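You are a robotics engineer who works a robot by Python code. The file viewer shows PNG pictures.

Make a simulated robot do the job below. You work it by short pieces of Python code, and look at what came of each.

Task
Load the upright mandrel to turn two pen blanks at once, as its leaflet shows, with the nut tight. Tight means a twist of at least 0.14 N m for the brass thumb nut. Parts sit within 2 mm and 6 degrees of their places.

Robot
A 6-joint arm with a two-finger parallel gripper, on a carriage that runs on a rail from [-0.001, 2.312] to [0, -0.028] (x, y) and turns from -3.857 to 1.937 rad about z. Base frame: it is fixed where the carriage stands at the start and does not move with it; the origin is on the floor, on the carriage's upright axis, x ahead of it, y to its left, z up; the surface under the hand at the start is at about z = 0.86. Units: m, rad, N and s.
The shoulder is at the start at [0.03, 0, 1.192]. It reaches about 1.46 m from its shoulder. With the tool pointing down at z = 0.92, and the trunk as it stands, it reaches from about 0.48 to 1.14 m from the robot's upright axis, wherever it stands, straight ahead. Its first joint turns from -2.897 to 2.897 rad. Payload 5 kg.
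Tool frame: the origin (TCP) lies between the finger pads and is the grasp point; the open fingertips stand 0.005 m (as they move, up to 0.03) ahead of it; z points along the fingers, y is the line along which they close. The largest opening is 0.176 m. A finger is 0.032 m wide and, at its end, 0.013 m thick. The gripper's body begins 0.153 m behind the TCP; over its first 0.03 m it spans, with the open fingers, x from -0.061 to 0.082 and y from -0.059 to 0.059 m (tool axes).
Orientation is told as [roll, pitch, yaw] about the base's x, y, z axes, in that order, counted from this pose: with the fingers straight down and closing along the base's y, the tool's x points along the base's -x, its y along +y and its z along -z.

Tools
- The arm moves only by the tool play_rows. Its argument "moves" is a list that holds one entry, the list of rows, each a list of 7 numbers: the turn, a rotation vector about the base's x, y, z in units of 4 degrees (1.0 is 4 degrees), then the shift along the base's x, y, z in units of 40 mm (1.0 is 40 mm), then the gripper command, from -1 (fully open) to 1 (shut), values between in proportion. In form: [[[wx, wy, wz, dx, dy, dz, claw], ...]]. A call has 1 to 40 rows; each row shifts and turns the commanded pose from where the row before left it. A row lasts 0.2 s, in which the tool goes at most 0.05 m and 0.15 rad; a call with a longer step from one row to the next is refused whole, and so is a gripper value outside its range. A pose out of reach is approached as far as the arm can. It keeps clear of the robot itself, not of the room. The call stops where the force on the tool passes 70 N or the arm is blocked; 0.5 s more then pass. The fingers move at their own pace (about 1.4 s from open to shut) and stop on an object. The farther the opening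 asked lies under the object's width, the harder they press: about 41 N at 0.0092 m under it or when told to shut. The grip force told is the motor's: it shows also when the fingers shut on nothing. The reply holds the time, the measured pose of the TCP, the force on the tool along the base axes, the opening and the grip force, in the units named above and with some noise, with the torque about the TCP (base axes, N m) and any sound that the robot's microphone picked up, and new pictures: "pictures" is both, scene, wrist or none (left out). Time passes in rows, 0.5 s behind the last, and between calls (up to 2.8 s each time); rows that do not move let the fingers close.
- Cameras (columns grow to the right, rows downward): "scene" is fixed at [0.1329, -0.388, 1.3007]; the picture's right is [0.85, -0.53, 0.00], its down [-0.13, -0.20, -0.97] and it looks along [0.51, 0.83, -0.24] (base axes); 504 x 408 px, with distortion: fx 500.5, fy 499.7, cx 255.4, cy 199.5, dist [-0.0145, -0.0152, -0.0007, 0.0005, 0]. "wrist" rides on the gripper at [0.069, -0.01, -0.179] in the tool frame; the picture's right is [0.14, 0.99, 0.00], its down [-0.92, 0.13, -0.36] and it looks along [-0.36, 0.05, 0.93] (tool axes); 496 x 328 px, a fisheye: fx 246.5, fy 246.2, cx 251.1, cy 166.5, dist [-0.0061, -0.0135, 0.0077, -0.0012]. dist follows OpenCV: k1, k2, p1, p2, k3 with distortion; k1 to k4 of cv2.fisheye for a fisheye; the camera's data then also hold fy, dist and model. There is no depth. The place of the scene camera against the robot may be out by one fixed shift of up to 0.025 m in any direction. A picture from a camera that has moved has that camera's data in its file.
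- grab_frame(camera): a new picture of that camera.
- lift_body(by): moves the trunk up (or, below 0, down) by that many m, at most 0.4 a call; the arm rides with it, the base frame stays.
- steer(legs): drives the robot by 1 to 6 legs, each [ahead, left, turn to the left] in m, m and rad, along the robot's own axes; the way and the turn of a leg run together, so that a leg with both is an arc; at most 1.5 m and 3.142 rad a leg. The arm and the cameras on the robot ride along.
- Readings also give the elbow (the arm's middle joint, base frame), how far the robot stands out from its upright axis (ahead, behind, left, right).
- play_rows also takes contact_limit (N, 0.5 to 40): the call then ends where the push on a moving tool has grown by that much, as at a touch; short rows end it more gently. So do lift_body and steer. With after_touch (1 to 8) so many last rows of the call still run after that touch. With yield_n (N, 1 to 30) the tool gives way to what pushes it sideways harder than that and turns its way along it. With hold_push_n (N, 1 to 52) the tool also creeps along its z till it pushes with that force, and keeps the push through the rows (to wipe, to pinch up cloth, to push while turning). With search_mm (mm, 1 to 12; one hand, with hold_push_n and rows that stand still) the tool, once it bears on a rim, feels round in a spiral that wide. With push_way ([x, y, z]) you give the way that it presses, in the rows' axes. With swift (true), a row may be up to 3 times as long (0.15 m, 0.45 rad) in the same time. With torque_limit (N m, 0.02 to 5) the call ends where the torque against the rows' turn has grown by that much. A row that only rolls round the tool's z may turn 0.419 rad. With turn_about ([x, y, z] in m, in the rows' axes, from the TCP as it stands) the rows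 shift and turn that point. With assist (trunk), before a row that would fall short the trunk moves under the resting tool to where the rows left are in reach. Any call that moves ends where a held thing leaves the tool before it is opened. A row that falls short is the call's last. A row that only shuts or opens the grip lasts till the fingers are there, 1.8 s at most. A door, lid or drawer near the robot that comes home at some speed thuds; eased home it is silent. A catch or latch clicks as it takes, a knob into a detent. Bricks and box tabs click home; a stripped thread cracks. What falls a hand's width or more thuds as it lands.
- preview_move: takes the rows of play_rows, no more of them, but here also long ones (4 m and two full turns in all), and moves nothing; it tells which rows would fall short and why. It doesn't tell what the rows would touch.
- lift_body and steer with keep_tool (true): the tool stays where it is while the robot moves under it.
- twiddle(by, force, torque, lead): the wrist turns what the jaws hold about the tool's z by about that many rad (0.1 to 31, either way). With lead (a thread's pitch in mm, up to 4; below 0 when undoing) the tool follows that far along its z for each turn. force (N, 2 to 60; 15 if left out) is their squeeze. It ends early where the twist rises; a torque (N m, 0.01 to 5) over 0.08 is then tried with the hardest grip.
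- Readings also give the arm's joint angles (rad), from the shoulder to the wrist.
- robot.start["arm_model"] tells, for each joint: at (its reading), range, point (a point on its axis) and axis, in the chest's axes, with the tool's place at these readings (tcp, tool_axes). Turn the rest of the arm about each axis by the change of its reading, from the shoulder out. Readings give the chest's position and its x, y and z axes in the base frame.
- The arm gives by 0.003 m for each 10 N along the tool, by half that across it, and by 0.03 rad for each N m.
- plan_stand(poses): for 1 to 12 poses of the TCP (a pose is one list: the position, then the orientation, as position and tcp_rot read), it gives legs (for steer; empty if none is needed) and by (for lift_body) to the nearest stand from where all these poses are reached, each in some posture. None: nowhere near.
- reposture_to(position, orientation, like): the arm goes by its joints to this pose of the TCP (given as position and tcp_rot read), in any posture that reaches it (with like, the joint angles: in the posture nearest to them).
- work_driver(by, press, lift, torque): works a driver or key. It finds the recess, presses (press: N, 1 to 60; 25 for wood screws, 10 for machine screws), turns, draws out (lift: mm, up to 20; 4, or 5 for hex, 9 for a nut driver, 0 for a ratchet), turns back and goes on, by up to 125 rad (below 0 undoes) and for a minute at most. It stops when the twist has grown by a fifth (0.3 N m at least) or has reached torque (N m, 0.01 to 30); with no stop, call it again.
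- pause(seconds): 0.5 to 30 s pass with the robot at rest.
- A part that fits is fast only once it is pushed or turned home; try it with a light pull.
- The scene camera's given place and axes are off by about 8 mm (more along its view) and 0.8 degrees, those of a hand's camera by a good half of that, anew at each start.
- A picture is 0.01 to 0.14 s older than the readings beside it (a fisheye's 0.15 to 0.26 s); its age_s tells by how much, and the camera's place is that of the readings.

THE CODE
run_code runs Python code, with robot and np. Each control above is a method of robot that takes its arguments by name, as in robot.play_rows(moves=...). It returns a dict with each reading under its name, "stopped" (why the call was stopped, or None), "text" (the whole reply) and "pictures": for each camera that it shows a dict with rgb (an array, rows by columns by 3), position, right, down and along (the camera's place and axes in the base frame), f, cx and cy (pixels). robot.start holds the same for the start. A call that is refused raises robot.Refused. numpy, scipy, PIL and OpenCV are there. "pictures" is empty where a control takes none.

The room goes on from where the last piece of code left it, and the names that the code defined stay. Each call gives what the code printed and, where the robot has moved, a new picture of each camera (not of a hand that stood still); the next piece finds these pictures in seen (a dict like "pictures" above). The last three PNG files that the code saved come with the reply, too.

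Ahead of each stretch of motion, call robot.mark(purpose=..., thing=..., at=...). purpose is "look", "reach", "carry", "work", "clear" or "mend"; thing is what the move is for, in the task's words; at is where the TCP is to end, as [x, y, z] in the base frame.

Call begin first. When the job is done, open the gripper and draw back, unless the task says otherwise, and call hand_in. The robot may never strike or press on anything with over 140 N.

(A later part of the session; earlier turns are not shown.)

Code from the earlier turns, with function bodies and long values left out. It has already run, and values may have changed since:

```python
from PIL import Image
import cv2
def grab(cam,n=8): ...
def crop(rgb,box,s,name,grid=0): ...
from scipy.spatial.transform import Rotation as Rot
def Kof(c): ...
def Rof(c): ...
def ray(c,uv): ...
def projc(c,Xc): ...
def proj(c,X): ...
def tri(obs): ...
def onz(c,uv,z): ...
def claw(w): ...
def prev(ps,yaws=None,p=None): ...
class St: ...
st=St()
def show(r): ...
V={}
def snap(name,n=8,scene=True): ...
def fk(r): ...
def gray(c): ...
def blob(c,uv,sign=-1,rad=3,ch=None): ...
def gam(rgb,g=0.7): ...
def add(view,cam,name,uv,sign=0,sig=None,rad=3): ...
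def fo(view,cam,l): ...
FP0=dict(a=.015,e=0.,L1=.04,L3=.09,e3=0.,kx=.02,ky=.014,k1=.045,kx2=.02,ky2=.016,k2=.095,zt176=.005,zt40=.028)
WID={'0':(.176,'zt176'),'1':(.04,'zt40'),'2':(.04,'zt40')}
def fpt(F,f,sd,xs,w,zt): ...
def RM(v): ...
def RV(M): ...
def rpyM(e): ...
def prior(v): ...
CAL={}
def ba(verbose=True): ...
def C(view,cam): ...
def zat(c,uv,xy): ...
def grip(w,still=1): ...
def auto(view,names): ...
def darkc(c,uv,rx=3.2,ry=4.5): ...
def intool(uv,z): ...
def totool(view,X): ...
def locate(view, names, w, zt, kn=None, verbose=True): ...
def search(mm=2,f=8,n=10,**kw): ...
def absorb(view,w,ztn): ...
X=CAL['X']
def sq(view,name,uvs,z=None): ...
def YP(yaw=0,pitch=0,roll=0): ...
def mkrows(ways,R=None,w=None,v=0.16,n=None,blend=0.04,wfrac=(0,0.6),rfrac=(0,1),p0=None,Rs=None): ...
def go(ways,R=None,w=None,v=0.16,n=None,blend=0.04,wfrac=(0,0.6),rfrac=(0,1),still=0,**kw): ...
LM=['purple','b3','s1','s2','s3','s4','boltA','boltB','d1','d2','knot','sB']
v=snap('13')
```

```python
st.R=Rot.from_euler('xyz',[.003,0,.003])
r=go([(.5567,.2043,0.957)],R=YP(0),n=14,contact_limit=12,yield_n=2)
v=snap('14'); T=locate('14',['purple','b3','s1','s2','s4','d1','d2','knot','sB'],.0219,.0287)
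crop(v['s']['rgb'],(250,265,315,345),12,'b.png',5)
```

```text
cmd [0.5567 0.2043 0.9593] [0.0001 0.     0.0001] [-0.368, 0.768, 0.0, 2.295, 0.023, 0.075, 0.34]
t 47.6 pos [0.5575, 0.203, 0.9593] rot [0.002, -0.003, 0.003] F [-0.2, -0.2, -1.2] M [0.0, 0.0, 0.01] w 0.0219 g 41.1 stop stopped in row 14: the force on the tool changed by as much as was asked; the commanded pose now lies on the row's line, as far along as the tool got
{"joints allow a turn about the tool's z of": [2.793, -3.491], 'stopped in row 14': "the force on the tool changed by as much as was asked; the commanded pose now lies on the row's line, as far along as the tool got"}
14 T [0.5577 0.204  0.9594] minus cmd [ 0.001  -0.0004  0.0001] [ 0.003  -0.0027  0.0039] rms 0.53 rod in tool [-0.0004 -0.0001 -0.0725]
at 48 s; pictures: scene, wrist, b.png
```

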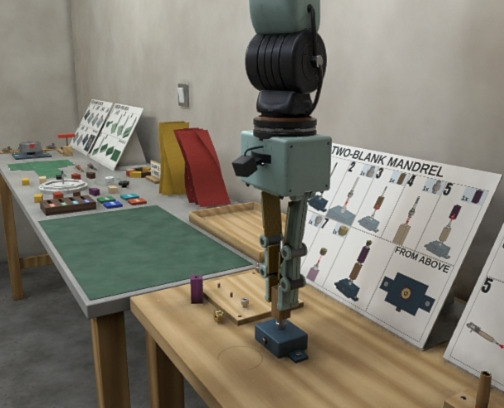

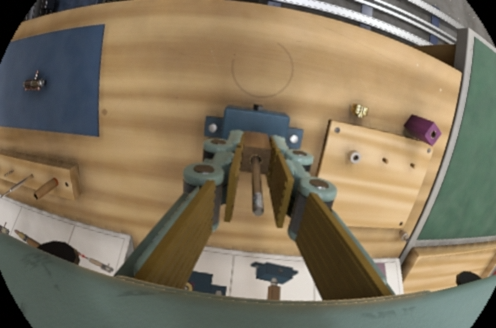

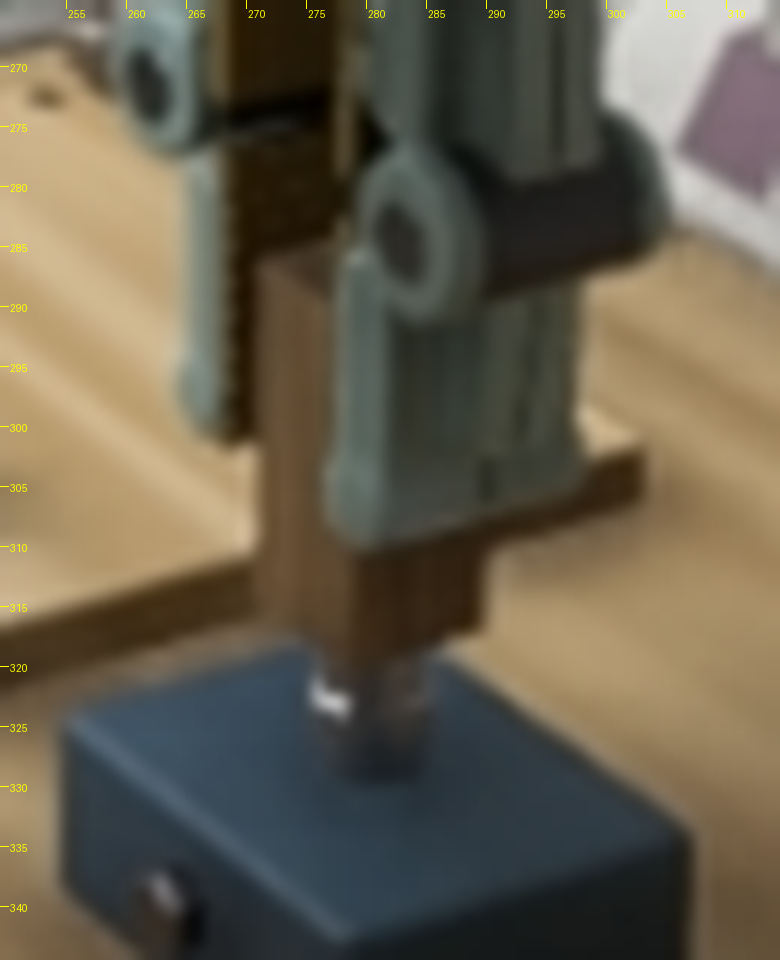

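```python
def ortho(view,x0,x1,y0,y1,z,name=None,res=0.00015,cam='w',marks=[]):
    c=C(view,cam); xs=np.arange(x0,x1,res); ys=np.arange(y0,y1,res)
    YY,XX=np.meshgrid(ys,xs); uv=proj(c,np.c_[XX.ravel(),YY.ravel(),np.full(XX.size,z)]).reshape(*XX.shape,2).astype(np.float32)
    im=cv2.remap(np.clip(c['rgb'],0,255).astype(np.uint8),uv[...,0],uv[...,1],cv2.INTER_CUBIC)
    for x in np.arange(np.ceil(x0*100)/100,x1,.01):
        r_=int(round((x-x0)/res)); cv2.line(im,(0,r_),(12,r_),(255,255,0)); cv2.putText(im,'%.2f'%x,(14,r_+4),0,.4,(255,255,0))
    for y in np.arange(np.ceil(y0*100)/100,y1,.01):
        c_=int(round((y-y0)/res)); cv2.line(im,(c_,0),(c_,12),(255,255,0)); cv2.putText(im,'%.2f'%y,(c_-14,24),0,.4,(255,255,0))
    for poly in marks:
        cv2.polylines(im,[np.round((np.array(poly)[:,1::-1]-[y0,x0])/res).astype(np.int32)],True,(0,255,255))
    if name: Image.fromarray(im).save(name)
    return im
def foot(p,yaw,w):
    R=YP(yaw).as_matrix(); return [[np.array(p)+R@[sx*.016,sd*(w/2+t),0] for sx,t in [(1,0),(-1,0),(-1,.013),(1,.013)]] for sd in (1,-1)]
ortho('5',.62,.76,.41,.56,.87,'a.png',marks=foot(X['b2'],40,.024))
ortho('14',.62,.76,.41,.56,.87,'b.png',marks=foot(X['b2'],40,.024))
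print('leaflet bottom-left',tri([(C('0','s'),(273.5,262.3)),(C('1','w'),(367,213.5))]))
print('leaflet top-left',tri([(C('0','s'),(329.8,142.3)),(C('0','w'),(444,212))]))
print('leaflet top-right',tri([(C('0','s'),(501,173.5)),(C('0','w'),(237,197))]))
print('leaflet bottom-right',tri([(C('0','s'),(422.3,348.7)),(C('0','w'),(251.7,83.7))]))
```

```text
leaflet bottom-left (array([0.7369, 0.4937, 0.8619]), [array([-0.4744,  0.0613]), array([-0.3017,  0.3553])])
leaflet top-left (array([0.8767, 0.4812, 1.1237]), [array([0.2682, 0.1556]), array([ 0.2964, -0.0991])])
leaflet top-right (array([0.8827, 0.072 , 1.1247]), [array([ 0.6993, -0.1308]), array([ 0.5952, -0.3559])])
leaflet bottom-right (array([0.7333, 0.0721, 0.8632]), [array([-0.3999, -0.0649]), array([-0.2223,  0.1264])])
at 48 s; pictures: a.png, b.png
```

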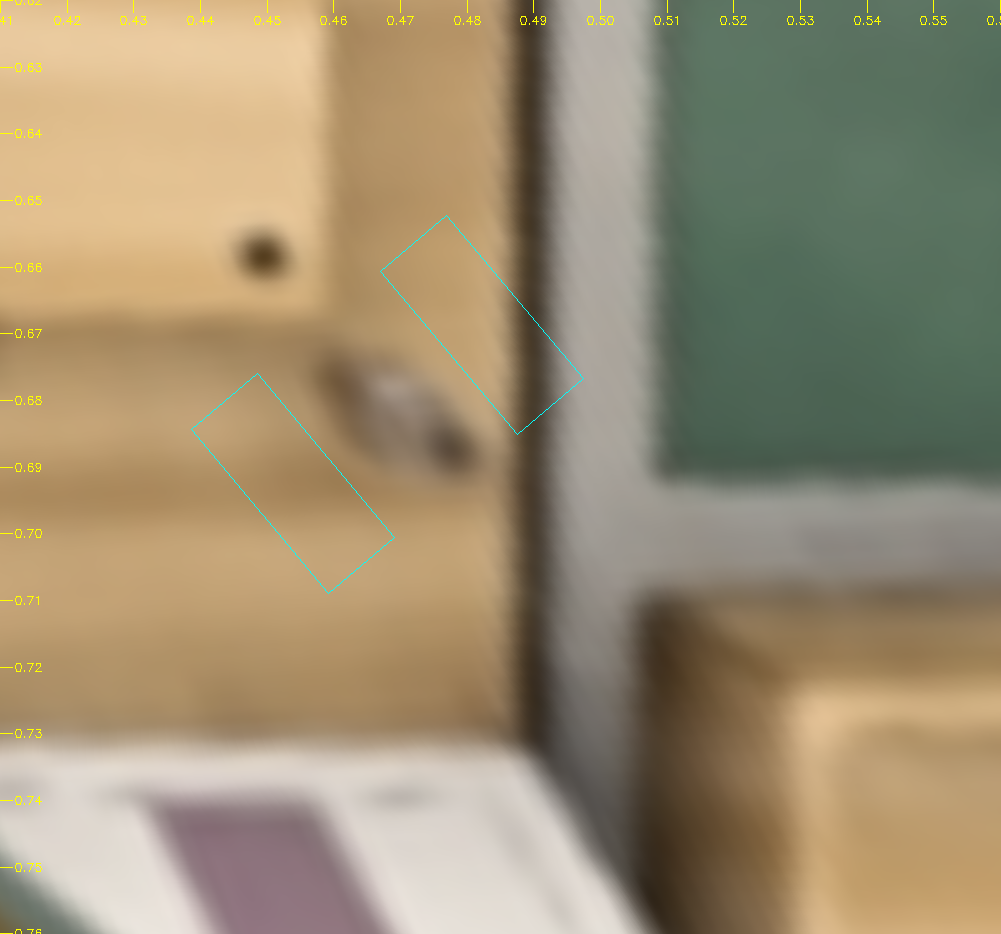

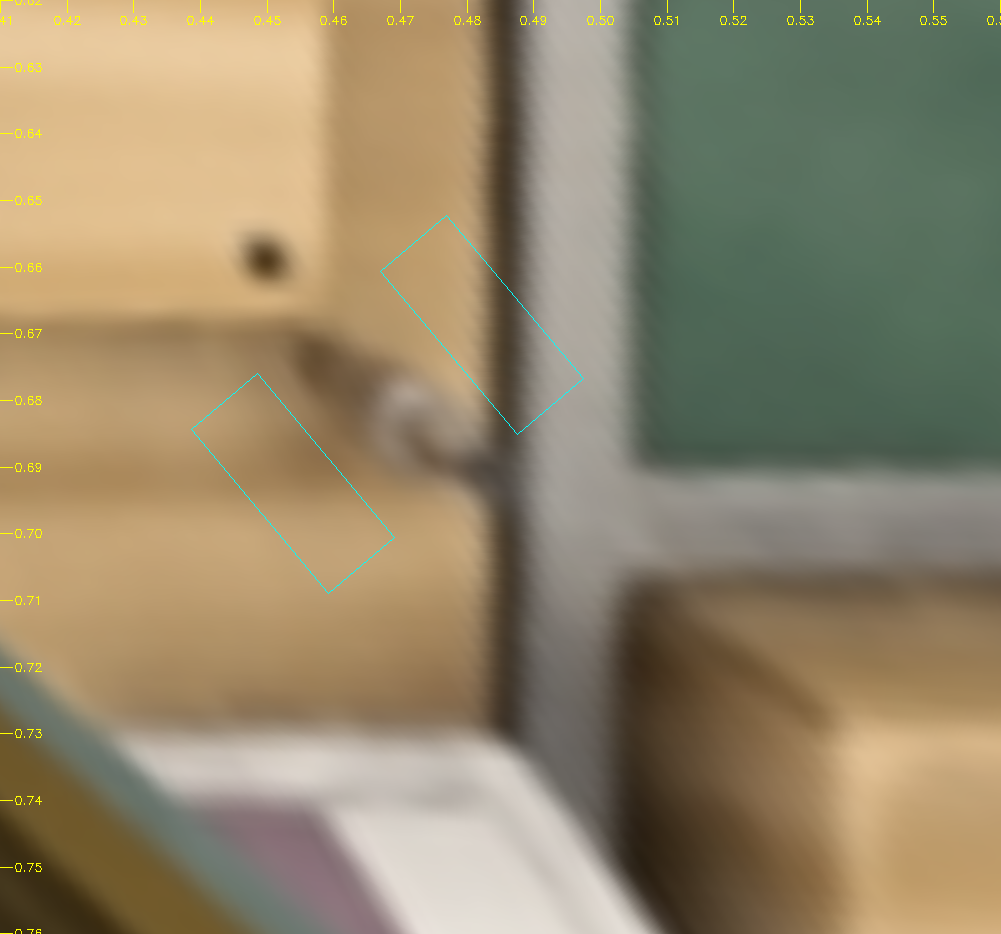

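```python
robot.mark(purpose='clear',thing='brown pen blank',at=[0.61,0.204,0.98])
grip(0.036,still=0)
robot.mark(purpose='reach',thing='middle bushing',at=[0.681,0.468,0.895])
go([(.625,.2045,.985),(.680,.468,.975),(.680,.468,.918)],R=YP(40),w=0.025,wfrac=(.4,.8),rfrac=(.25,.85),blend=[.025,.04],v=0.18,still=1)
v=snap('15'); c=C('15','w'); print({n:proj(c,X[n]).round() for n in X})
crop(v['w']['rgb'],(0,0,496,328),3,'a.png',20)
crop(v['w']['rgb'],(215,105,295,185),10,'b.png',5)
crop(v['s']['rgb'],(225,195,315,345),7,'c.png',10)
```

```text
t 48.4 pos [0.5574, 0.203, 0.9592] rot [0.002, -0.003, 0.003] F [-1.6, 0.0, -0.5] M [-0.03, 0.05, -0.01] w 0.0364 g 0.1 stop None
{'mean force': [-0.13, -0.12, -0.48], "joints allow a turn about the tool's z of": [2.793, -3.491]}
cmd [0.68  0.468 0.918] [0.     0.     0.6981] [-0.623, 0.962, 0.0, 1.738, 0.0, 0.438, -0.073]
t 52.1 pos [0.6825, 0.4675, 0.9182] rot [0.0, -0.006, 0.696] F [-1.0, 0.1, 0.4] M [0.0, -0.03, 0.0] w 0.0254 g 0.1 stop None
{"joints allow a turn about the tool's z of": [2.967, -2.793]}
{'b1': array([ 282., -103.]), 'purple': array([365., -19.]), 'b3': array([245., -52.]), 'brown': array([196., -16.]), 'b2': array([256., 147.]), 'rod': array([ 113., -205.]), 'collar': array([ 166., -115.]), 's1': array([247., -72.]), 's2': array([259., 113.]), 's3': array([153.,   4.]), 's4': array([354.,  34.]), 'boltA': array([ 152., -110.]), 'boltB': array([201., -82.]), 'd2': array([404.,  -0.]), 'sB': array([ 30., -96.]), 'knot': array([ 102., -132.]), 'd1': array([385., -44.])}
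at 52 s; pictures: scene, wrist, a.png, b.png, c.png
```

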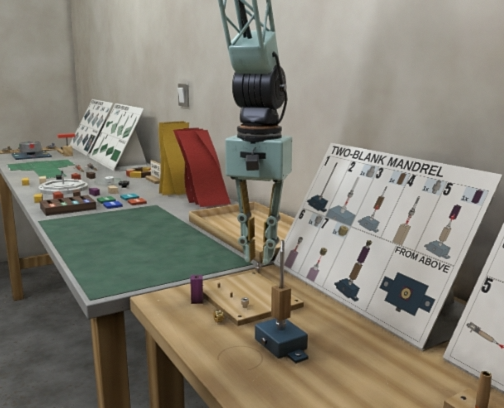

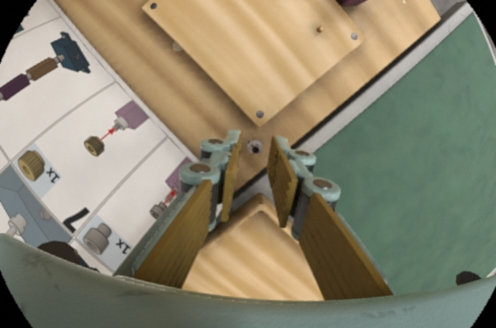

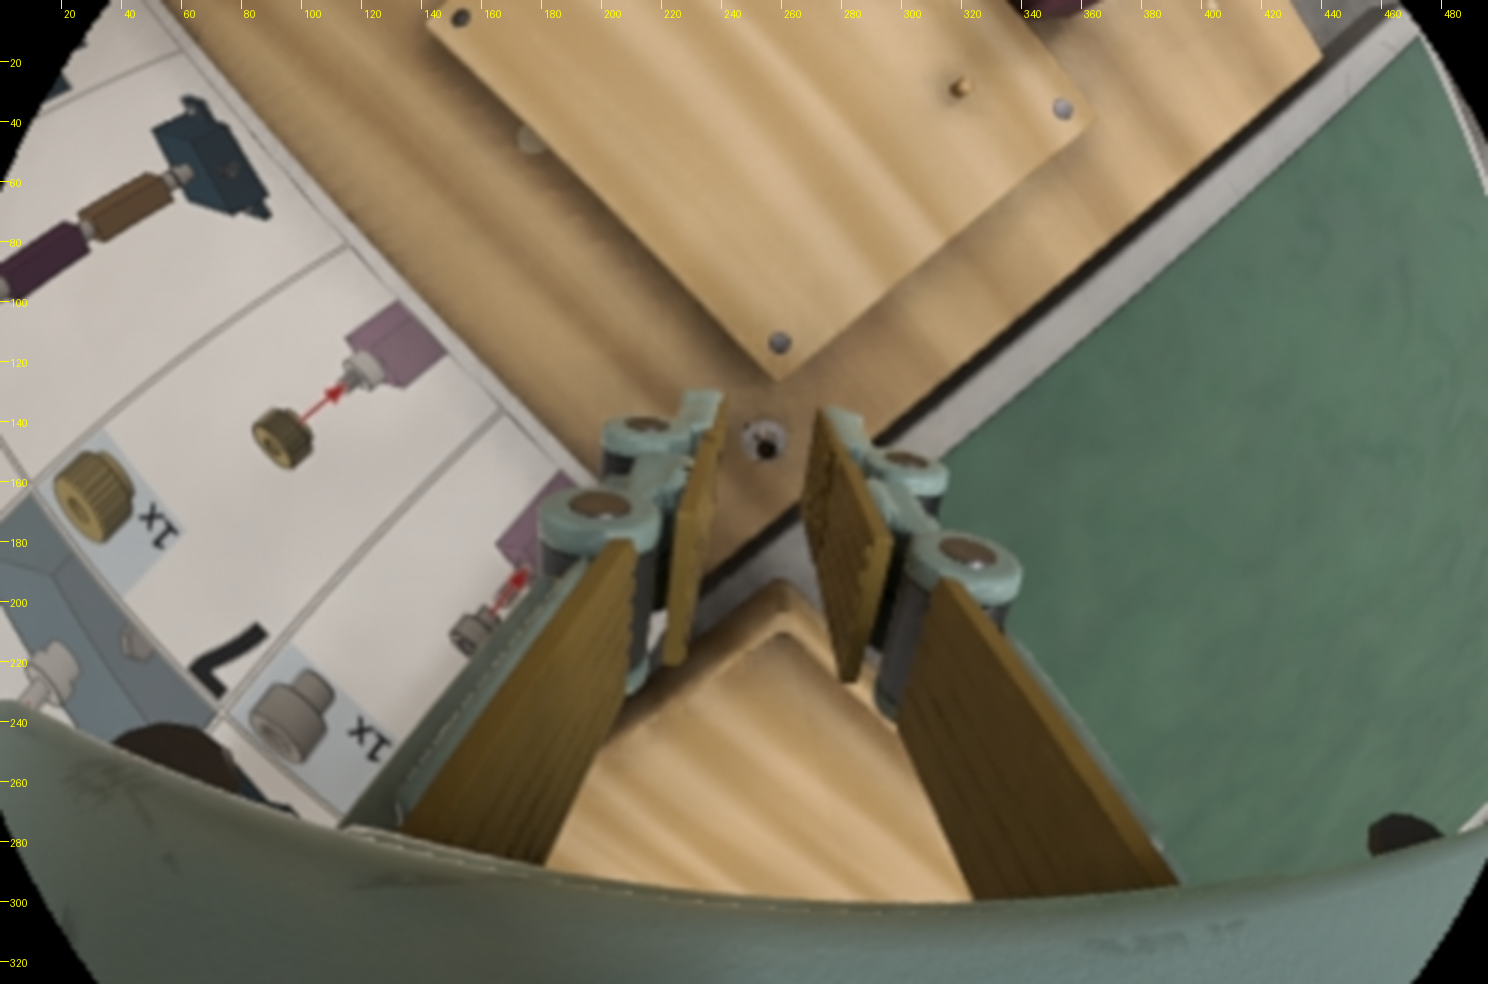

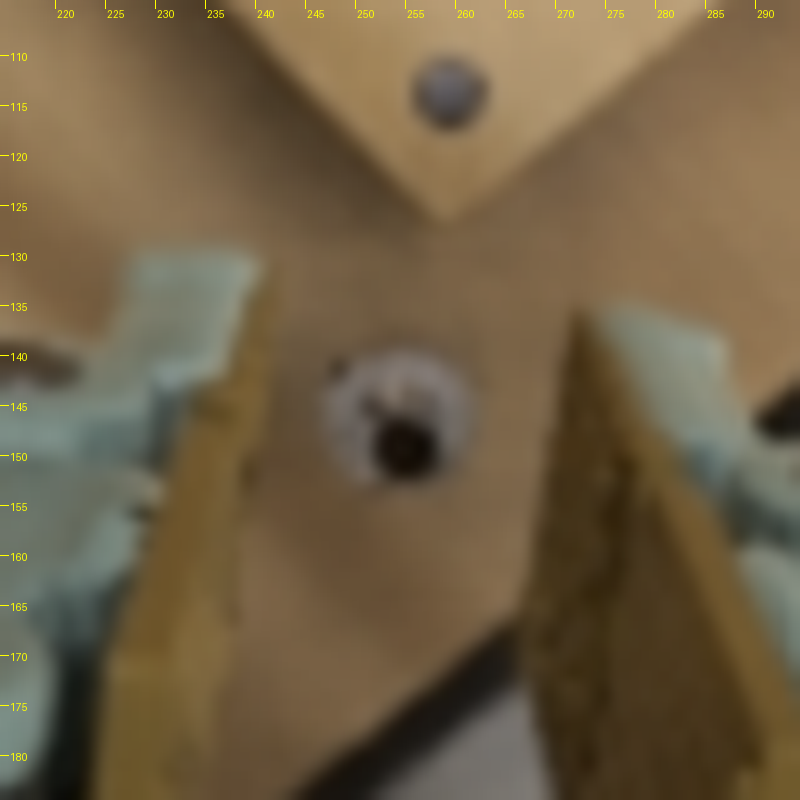

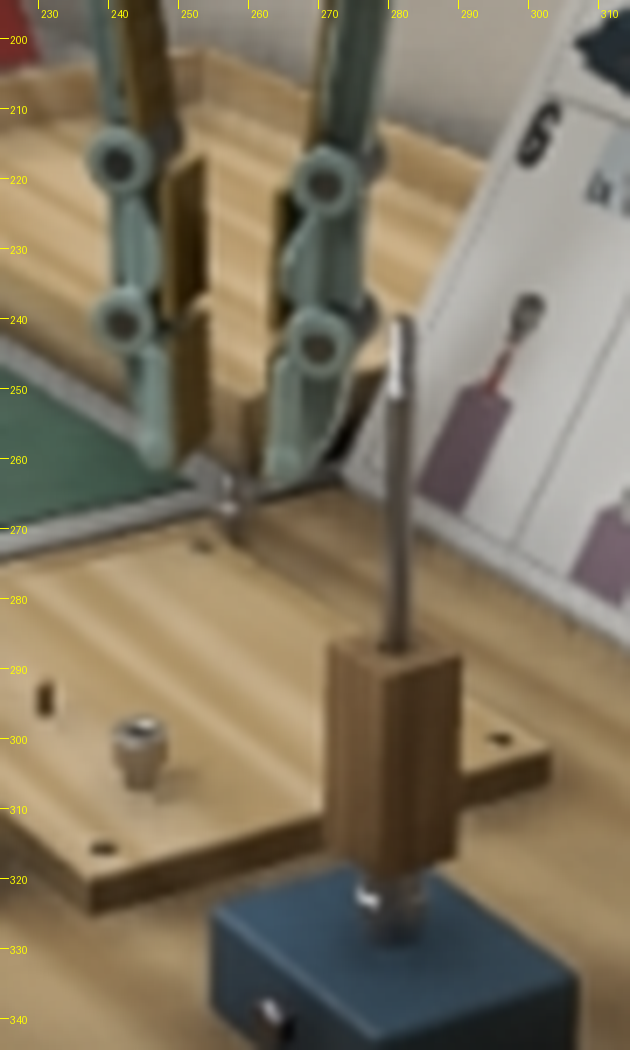

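```python
add('15','w','b2',(255,149.1),sig=.25); add('15','w','s2',(259.4,113.7),sig=.25); add('15','w','s3',(153,5.7),sig=.4); add('15','w','s4',(353.8,35.6),sig=.4)
c=V['15']['s']; WID['15']=(.0254,'zt25')
fo('15','s',[('K1',-1,1,darkc(c,(270,243.8),3,3),.3),('K2',-1,1,darkc(c,(271,220.8),3,3),.3),('K1',1,1,darkc(c,(242,240.8),3,3),.3),('K2',1,1,darkc(c,(241.3,217.7),3,3),.3)])
FP0['zt22']=.0286
for k in ['12','13','14']: absorb(k,.0219,'zt22')
ba(); X=CAL['X']
b=totool('15',X['b2']); print('b2 in tool',b,intool((255,149.1),b[2]),intool((254.4,146.3),b[2]+.008))
```

```text
cost 138.8315770122625 451
he [-0.0038 -0.0026  0.0012 -0.0035 -0.0072 -0.0016] [0.0003 0.0002 0.0011 0.0011 0.0013 0.001 ]
sc [ 0.0171  0.0082 -0.0238 -0.0121  0.0003  0.0028] [0.0011 0.0011 0.0017 0.0014 0.0014 0.0014]
{'a': np.float64(0.0155), 'e': np.float64(0.0005), 'L1': np.float64(0.0415), 'L3': np.float64(0.0907), 'e3': np.float64(0.0026), 'kx': np.float64(0.0168), 'ky': np.float64(0.0179), 'k1': np.float64(0.0443), 'kx2': np.float64(0.0168), 'ky2': np.float64(0.0191), 'k2': np.float64(0.0943), 'zt176': np.float64(0.0049), 'zt40': np.float64(0.0296), 'zt25': np.float64(0.0291), 'zt13': np.float64(0.0281), 'zt22': np.float64(0.029)}
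0 [0.7752 0.0793 1.2611] minus cmd [ 0.0004  0.0001 -0.0006] [ 0.0002 -0.0002 -0.0004]
1 [0.5513 0.2045 1.12  ] minus cmd [-0.0017 -0.0005  0.    ] [-0.0024 -0.0014 -0.003 ]
12 [0.5593 0.2024 1.0915] minus cmd [ 0.0008 -0.0011  0.0015] [ 0.0023 -0.0007  0.0034]
13 [0.5578 0.2042 1.0534] minus cmd [ 0.0011 -0.0005 -0.0016] [0.004  0.0012 0.0042]
14 [0.5579 0.2039 0.9593] minus cmd [ 0.0012 -0.0004  0.    ] [ 0.0027 -0.0028  0.0039]
15 [0.6809 0.4668 0.918 ] minus cmd [ 0.0009 -0.0012 -0.    ] [ 0.0015 -0.0043  0.6962]
2 [0.4732 0.2866 0.9924] minus cmd [-0.0008 -0.0004  0.0024] [-0.0033 -0.005  -0.0028]
3 [0.4817 0.2877 0.903 ] minus cmd [0.0002 0.0007 0.    ] [-0.0029  0.004  -0.0007]
4 [0.4807 0.2854 0.8888] minus cmd [-0.0006  0.0001  0.0004] [-0.0019  0.0022 -0.0017]
5 [0.5585 0.2019 1.0674] minus cmd [-0.001  -0.0021  0.0004] [-0.0009 -0.0005 -0.0017]
7 [0.5587 0.2041 1.063 ] minus cmd [-0.0011 -0.0017  0.    ] [-0.0007  0.0011 -0.0022]
8 [0.5567 0.2034 1.0035] minus cmd [ 0.0003 -0.0001  0.0007] [ 0.0093 -0.0167 -0.0031]
9 [0.5575 0.2038 0.9281] minus cmd [0.0011 0.0003 0.0021] [ 0.0065 -0.0136 -0.0032]
b1 [0.481  0.2869 0.874 ] [0.0004 0.0004 0.0013]
purple [0.5109 0.4132 0.9066] [0.0003 0.0004 0.0012]
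b3 [0.5632 0.3242 0.8853] [0.0004 0.0003 0.0012]
brown [0.6213 0.3374 0.919 ] [0.0004 0.0004 0.0012]
b2 [0.6818 0.4687 0.8801] [0.0005 0.0006 0.0015]
rod [0.5581 0.2036 1.0317] [0.0004 0.0002 0.0012]
collar [0.5578 0.2035 0.8981] [0.0004 0.0003 0.0013]
s1 [0.5388 0.299  0.8701] [0.0003 0.0003 0.0012]
s2 [0.6579 0.4478 0.8723] [0.0004 0.0005 0.0012]
s3 [0.6582 0.2989 0.8702] [0.0005 0.0004 0.0012]
s4 [0.5379 0.4483 0.8704] [0.0004 0.0005 0.0012]
boltA [0.5583 0.1574 0.8631] [0.0004 0.0003 0.0014]
boltB [0.558  0.2506 0.8658] [0.0004 0.0004 0.0016]
d2 [0.4498 0.4532 0.8583] [0.0004 0.0007 0.0014]
sB [ 0.6586 -0.0556  0.8812] [0.0006 0.0006 0.0013]
knot [0.5548 0.0083 0.8569] [0.0005 0.0006 0.0014]
d1 [0.4295 0.4008 0.859 ] [0.0004 0.0005 0.0014]
('8', 'w', 'rod', array([0.5169, 1.0091]))
('9', 'w', 'boltA', array([ 0.9245, -0.6248]))
('0', 'w', ('d', -1, 1), array([0.4888, 1.4442]))
('0', 'w', ('d', -1, -1), array([1.1876, 0.6755]))
('0', 'w', ('m', -1, 1), array([-0.6088,  1.1896]))
('0', 'w', ('d', 1, -1), array([-1.2475,  0.4098]))
('0', 'w', ('m', 1, 1), array([0.0439, 0.8589]))
('1', 'w', ('m', 1, -1), array([-0.7346, -0.1144]))
('2', 's', ('K1', -1, 1), array([ 0.1869, -1.4132]))
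('2', 's', ('K2', -1, 1), array([ 0.1232, -0.9054]))
('2', 's', ('K1', 1, 1), array([ 0.4708, -0.8309]))
('3', 's', ('tip', 1, 1), array([-1.1039, -0.3458]))
b2 in tool [-0.0018  0.0009  0.0379] [-0.0019  0.0008  0.0379] [-0.0017  0.0003  0.0459]
at 52 s; pictures: none, as the robot has not moved
```

```python
st.R=Rot.from_euler('xyz',[0,-.004,np.radians(40)])
go([(.6809,.4695,.91),(.6809,.4695,.8945)],R=YP(40),v=0.04,blend=.004)
v=snap('16',n=4,scene=False); u=darkc(v['w'],proj(C('16','w'),X['b2']),4.5,4.5); b=intool(u,st.r['position'][2]-.880); print(u,b)
if abs(b[1])<.0012:
    grip(0)
    v=snap('17')
    crop(v['s']['rgb'],(230,225,290,285),14,'c.png',5)
crop(v['w']['rgb'],(225,120,285,180),14,'b.png',5)
```

```text
cmd [0.6809 0.4695 0.8945] [0.     0.     0.6981] [-0.623, 0.995, 0.0, 1.726, 0.0, 0.419, -0.082]
t 53.5 pos [0.6823, 0.4677, 0.8938] rot [0.001, -0.004, 0.704] F [0.6, 0.5, -0.4] M [0.01, 0.03, 0.03] w 0.0254 g 0.0 stop None
{"joints allow a turn about the tool's z of": [2.967, -2.793]}
[254.1633 156.8832] [-0.0012 -0.0004  0.0138]
t 54.4 pos [0.6816, 0.4688, 0.8941] rot [0.001, -0.004, 0.704] F [0.7, -0.6, 0.2] M [-0.01, 0.0, -0.01] w 0.014 g 40.5 stop None
{'mean force': [0.01, 0.02, -0.22], "joints allow a turn about the tool's z of": [2.967, -2.793]}
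at 54 s; pictures: scene, wrist, c.png, b.png
```

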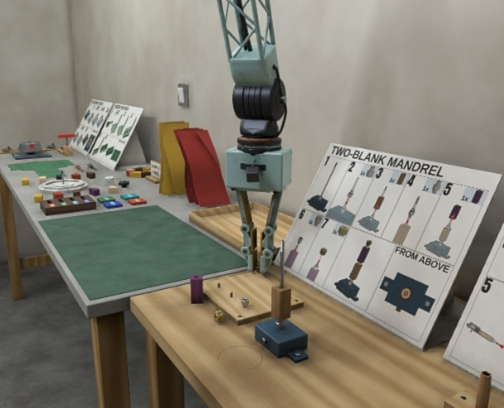

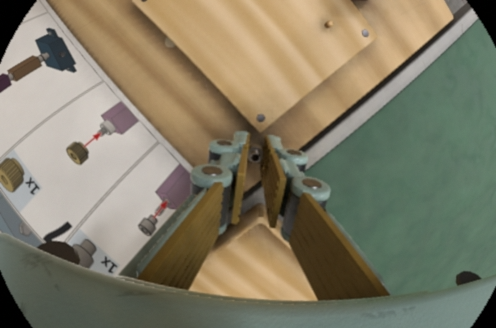

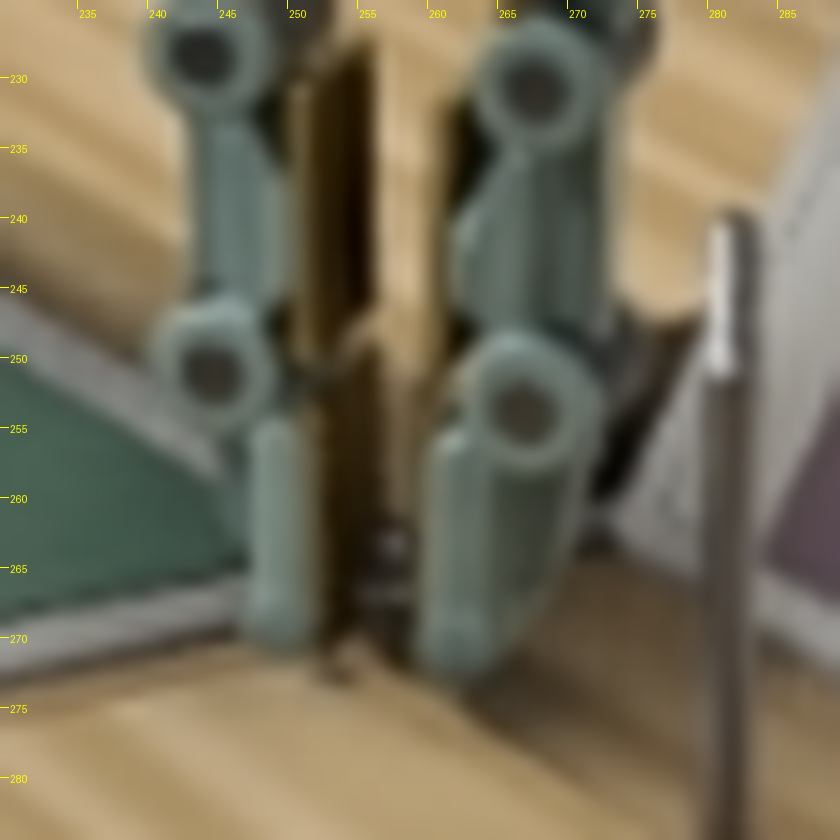

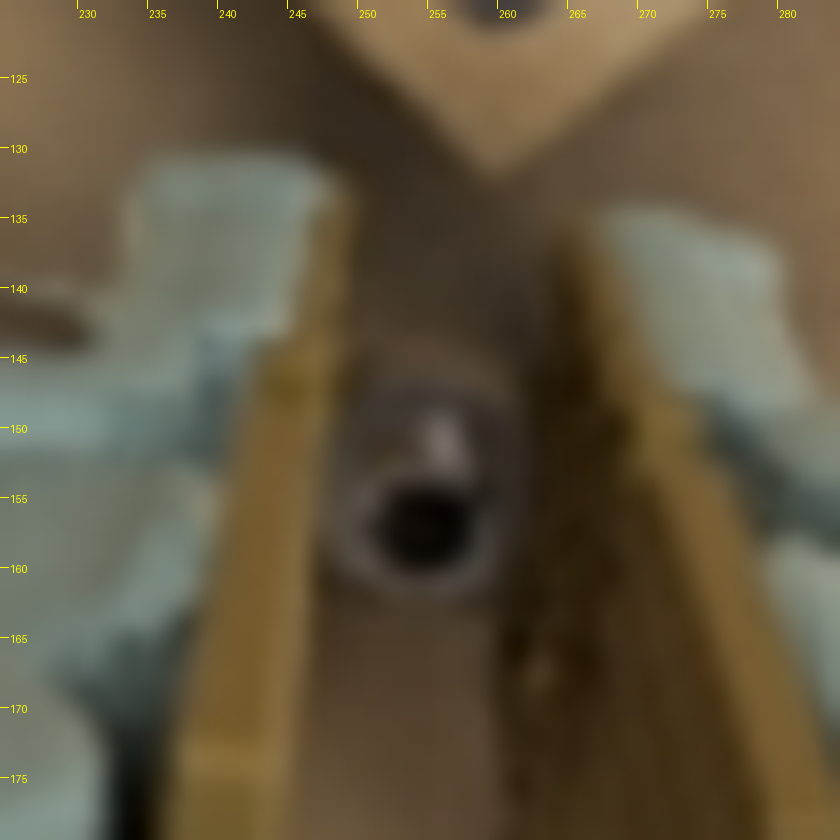

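```python
print(intool((254.6,157),.014))
robot.mark(purpose='carry',thing='middle bushing',at=[0.557,0.2035,0.986])
st.R=Rot.from_euler('xyz',[0.001,0,np.radians(40)+.005])
go([(.6809,.4695,0.96),(.59,.275,1.095),(.5557,.2045,1.095),(.5557,.2045,1.0725)],R=YP(0),blend=[.04,.05,.02],rfrac=(.2,.85),v=.18,still=2)
v=snap('18'); LM=['purple','b3','s1','s2','s4','boltA','boltB','d1','d2','knot','sB']
T=locate('18',LM,.014,.0281)
crop(v['w']['rgb'],(225,110,285,170),14,'a.png',5)
crop(v['s']['rgb'],(255,200,315,265),14,'b.png',5)
```

```text
[-0.0013 -0.0001  0.014 ]
cmd [0.5557 0.2045 1.0725] [0. 0. 0.] [-0.37, 0.571, 0.0, 2.283, 0.009, 0.29, 0.361]
t 58.5 pos [0.5574, 0.2049, 1.0737] rot [0.001, 0.002, 0.0] F [0.2, -0.4, -0.2] M [0.0, 0.01, -0.01] w 0.014 g 40.3 stop None
{'mean force': [-0.25, -0.24, -0.22], "joints allow a turn about the tool's z of": [2.618, -3.316]}
18 T [0.5565 0.205  1.0729] minus cmd [0.0008 0.0005 0.0004] [ 0.0018  0.0028 -0.0005] rms 0.51 rod in tool [-0.0017 -0.0015  0.0412]
at 59 s; pictures: scene, wrist, a.png, b.png
```

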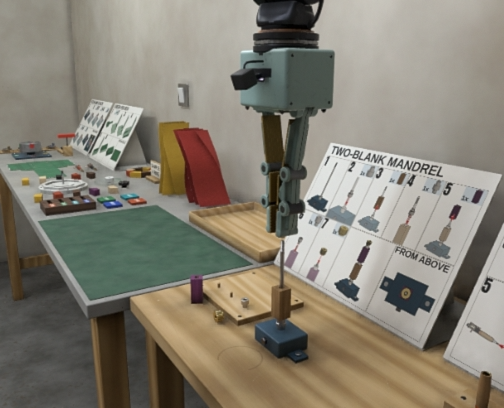

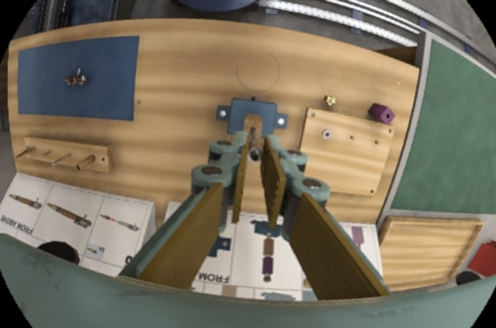

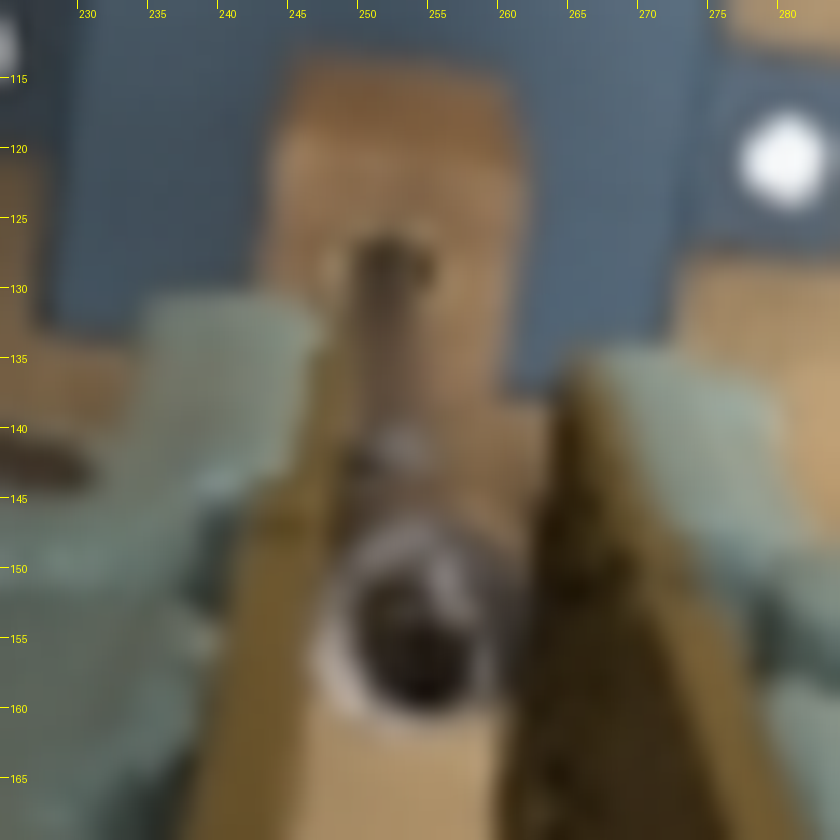

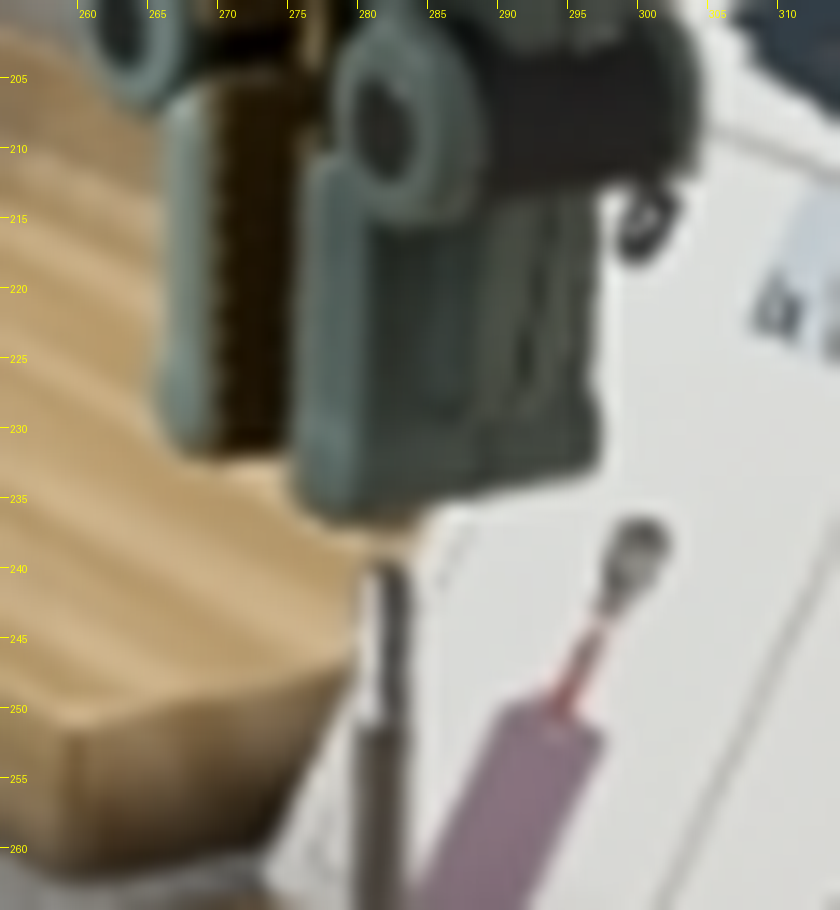

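```python
go([(.5557,.2031,1.0700)],n=2,still=1)
v=snap('19'); T=locate('19',LM,.014,.0281)
crop(v['s']['rgb'],(265,220,300,260),22,'b.png',5)
```

```text
cmd [0.5557 0.2031 1.07  ] [0. 0. 0.] [-0.367, 0.574, 0.0, 2.285, 0.01, 0.281, 0.358]
t 59.3 pos [0.557, 0.2029, 1.0696] rot [0.002, 0.001, 0.0] F [0.3, 0.0, 0.1] M [-0.02, 0.04, -0.01] w 0.014 g 40.4 stop None
{"joints allow a turn about the tool's z of": [2.618, -3.316]}
19 T [0.5569 0.2037 1.0703] minus cmd [0.0012 0.0006 0.0003] [ 0.0034 -0.0002 -0.0013] rms 0.56 rod in tool [-0.0011 -0.0003  0.0386]
at 59 s; pictures: scene, wrist, b.png
```

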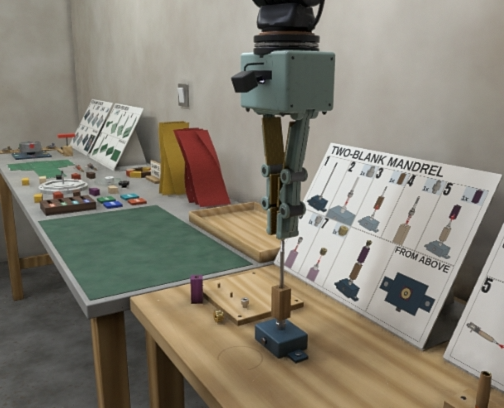

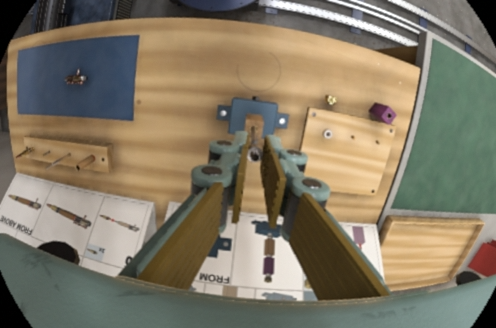

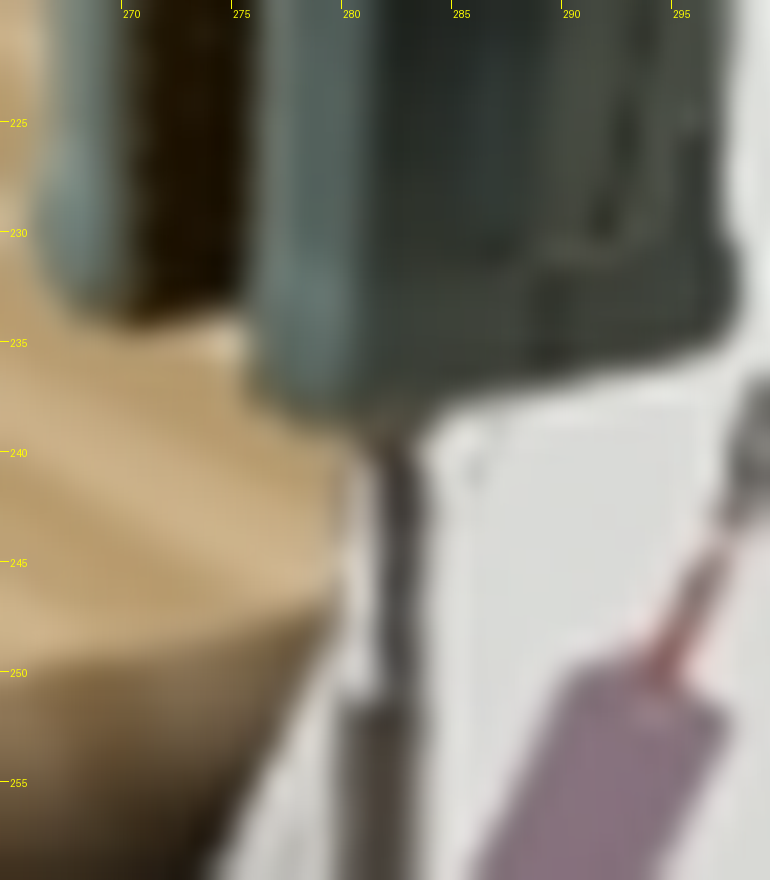

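```python
r=go([(.5552,.2029,1.0692),(.5552,.2029,1.04)],n=11,blend=0.0005,contact_limit=4)
v=snap('20'); T=locate('20',LM,.014,.0281)
crop(v['w']['rgb'],(225,110,285,180),12,'a.png',5)
```

```text
cmd [0.5555 0.203  1.0697] [0. 0. 0.] [-0.367, 0.578, 0.0, 2.288, 0.016, 0.274, 0.353]
t 60.6 pos [0.557, 0.2022, 1.069] rot [0.004, -0.001, -0.002] F [0.3, 0.4, -0.7] M [-0.02, 0.02, 0.0] w 0.014 g 40.6 stop stopped in row 4: the force on the tool changed by as much as was asked; the commanded pose now lies on the row's line, as far along as the tool got
{"joints allow a turn about the tool's z of": [2.618, -3.316], 'stopped in row 4': "the force on the tool changed by as much as was asked; the commanded pose now lies on the row's line, as far along as the tool got"}
20 T [0.5569 0.2034 1.0678] minus cmd [ 0.0014  0.0004 -0.0018] [ 0.0051 -0.002  -0.0017] rms 0.6 rod in tool [-0.0011 -0.      0.0362]
at 61 s; pictures: scene, wrist, a.png
```

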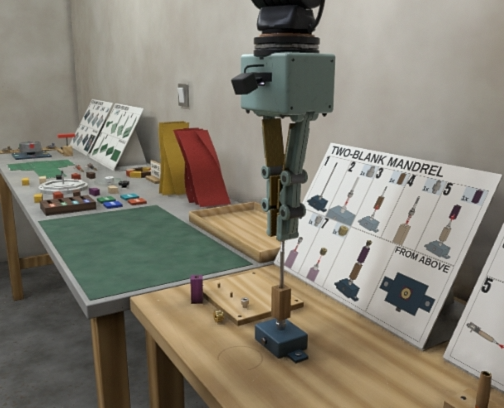

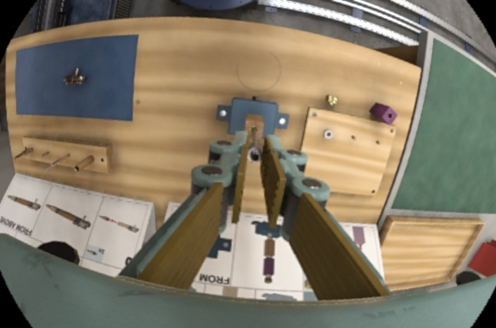

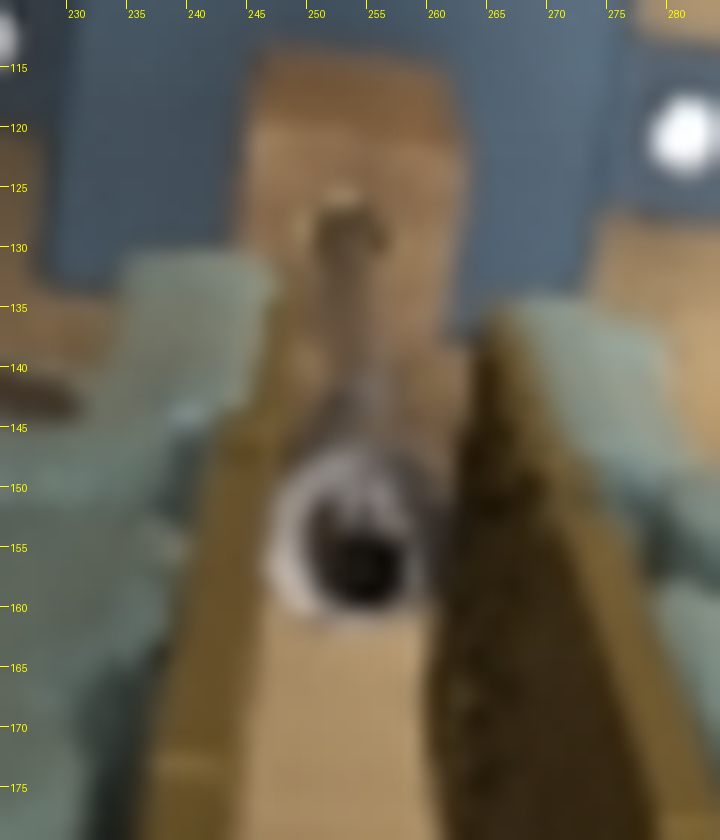

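```python
r=search(2,8)
v=snap('21'); T=locate('21',LM,.014,.0281)
crop(v['w']['rgb'],(215,110,295,200),10,'a.png',5)
crop(v['s']['rgb'],(250,225,315,325),9,'b.png',5)
```

```text
t 73.0 pos [0.557, 0.2032, 0.9897] rot [-0.001, 0.001, 0.001] F [2.2, 2.9, -0.8] M [0.08, -0.07, 0.01] w 0.014 g 40.6 stop None
{'mean force': [2.09, 2.81, 0.88], "joints allow a turn about the tool's z of": [2.618, -3.316]}
21 T [0.5572 0.2036 0.9906] minus cmd [0.0002 0.0004 0.0009] [ 0.0017 -0.0014 -0.0011] rms 0.98 rod in tool [-0.001  0.    -0.041]
at 73 s; pictures: scene, wrist, a.png, b.png
```

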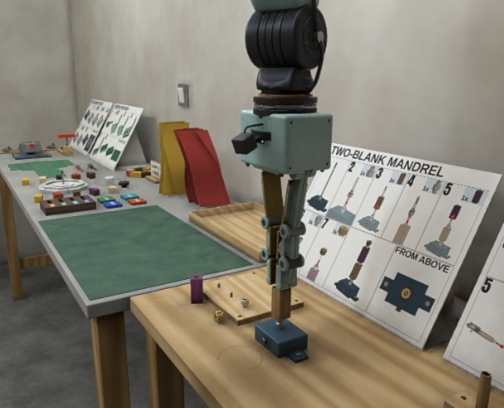

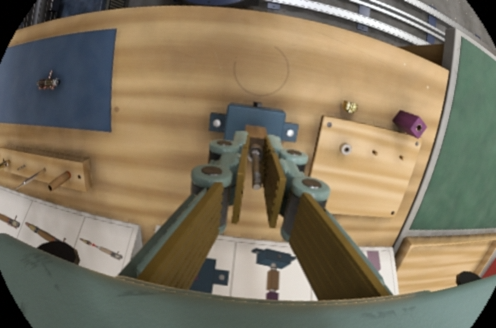

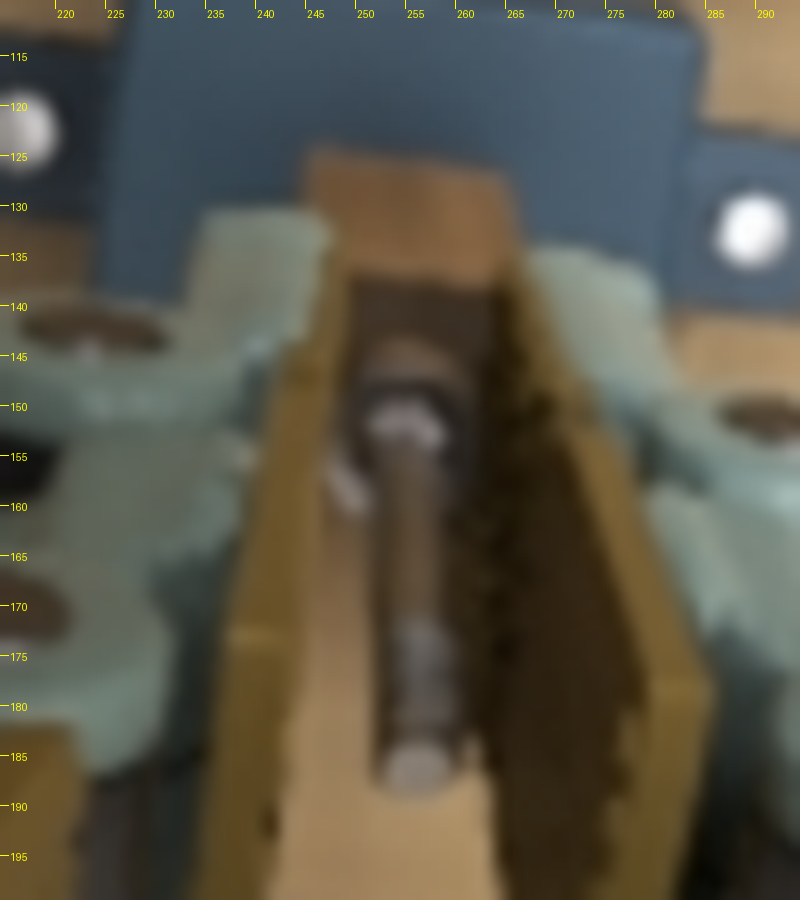

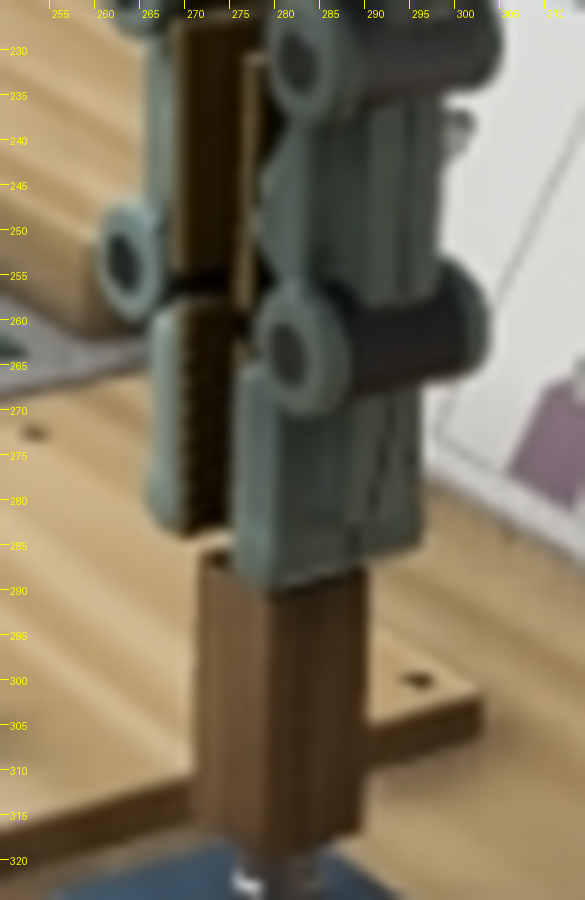

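```python
st.R=YP(0); st.p=np.array([.557,.2033,.9903])
r=go([(.5572,.2036,0.983)],n=4,contact_limit=10,still=1)
v=snap('22'); T=locate('22',['purple','b3','s1','s2','s4','d1','d2','knot','sB'],.014,.0281)
crop(v['w']['rgb'],(215,110,295,200),10,'a.png',5)
```

```text
cmd [0.5571 0.2035 0.9855] [0. 0. 0.] [-0.368, 0.721, 0.0, 2.297, 0.005, 0.124, 0.363]
t 74.3 pos [0.5564, 0.2048, 0.9855] rot [-0.001, 0.001, 0.001] F [1.4, 2.7, 0.8] M [0.14, -0.1, 0.01] w 0.014 g 40.6 stop stopped in row 4: the force on the tool changed by as much as was asked; the commanded pose now lies on the row's line, as far along as the tool got
{"joints allow a turn about the tool's z of": [2.618, -3.316], 'stopped in row 4': "the force on the tool changed by as much as was asked; the commanded pose now lies on the row's line, as far along as the tool got"}
22 T [0.557  0.2038 0.9854] minus cmd [-0.0001  0.0003 -0.0001] [-0.      0.0001 -0.0003] rms 0.46 rod in tool [-0.0011 -0.0002 -0.0463]
at 74 s; pictures: scene, wrist, a.png
```

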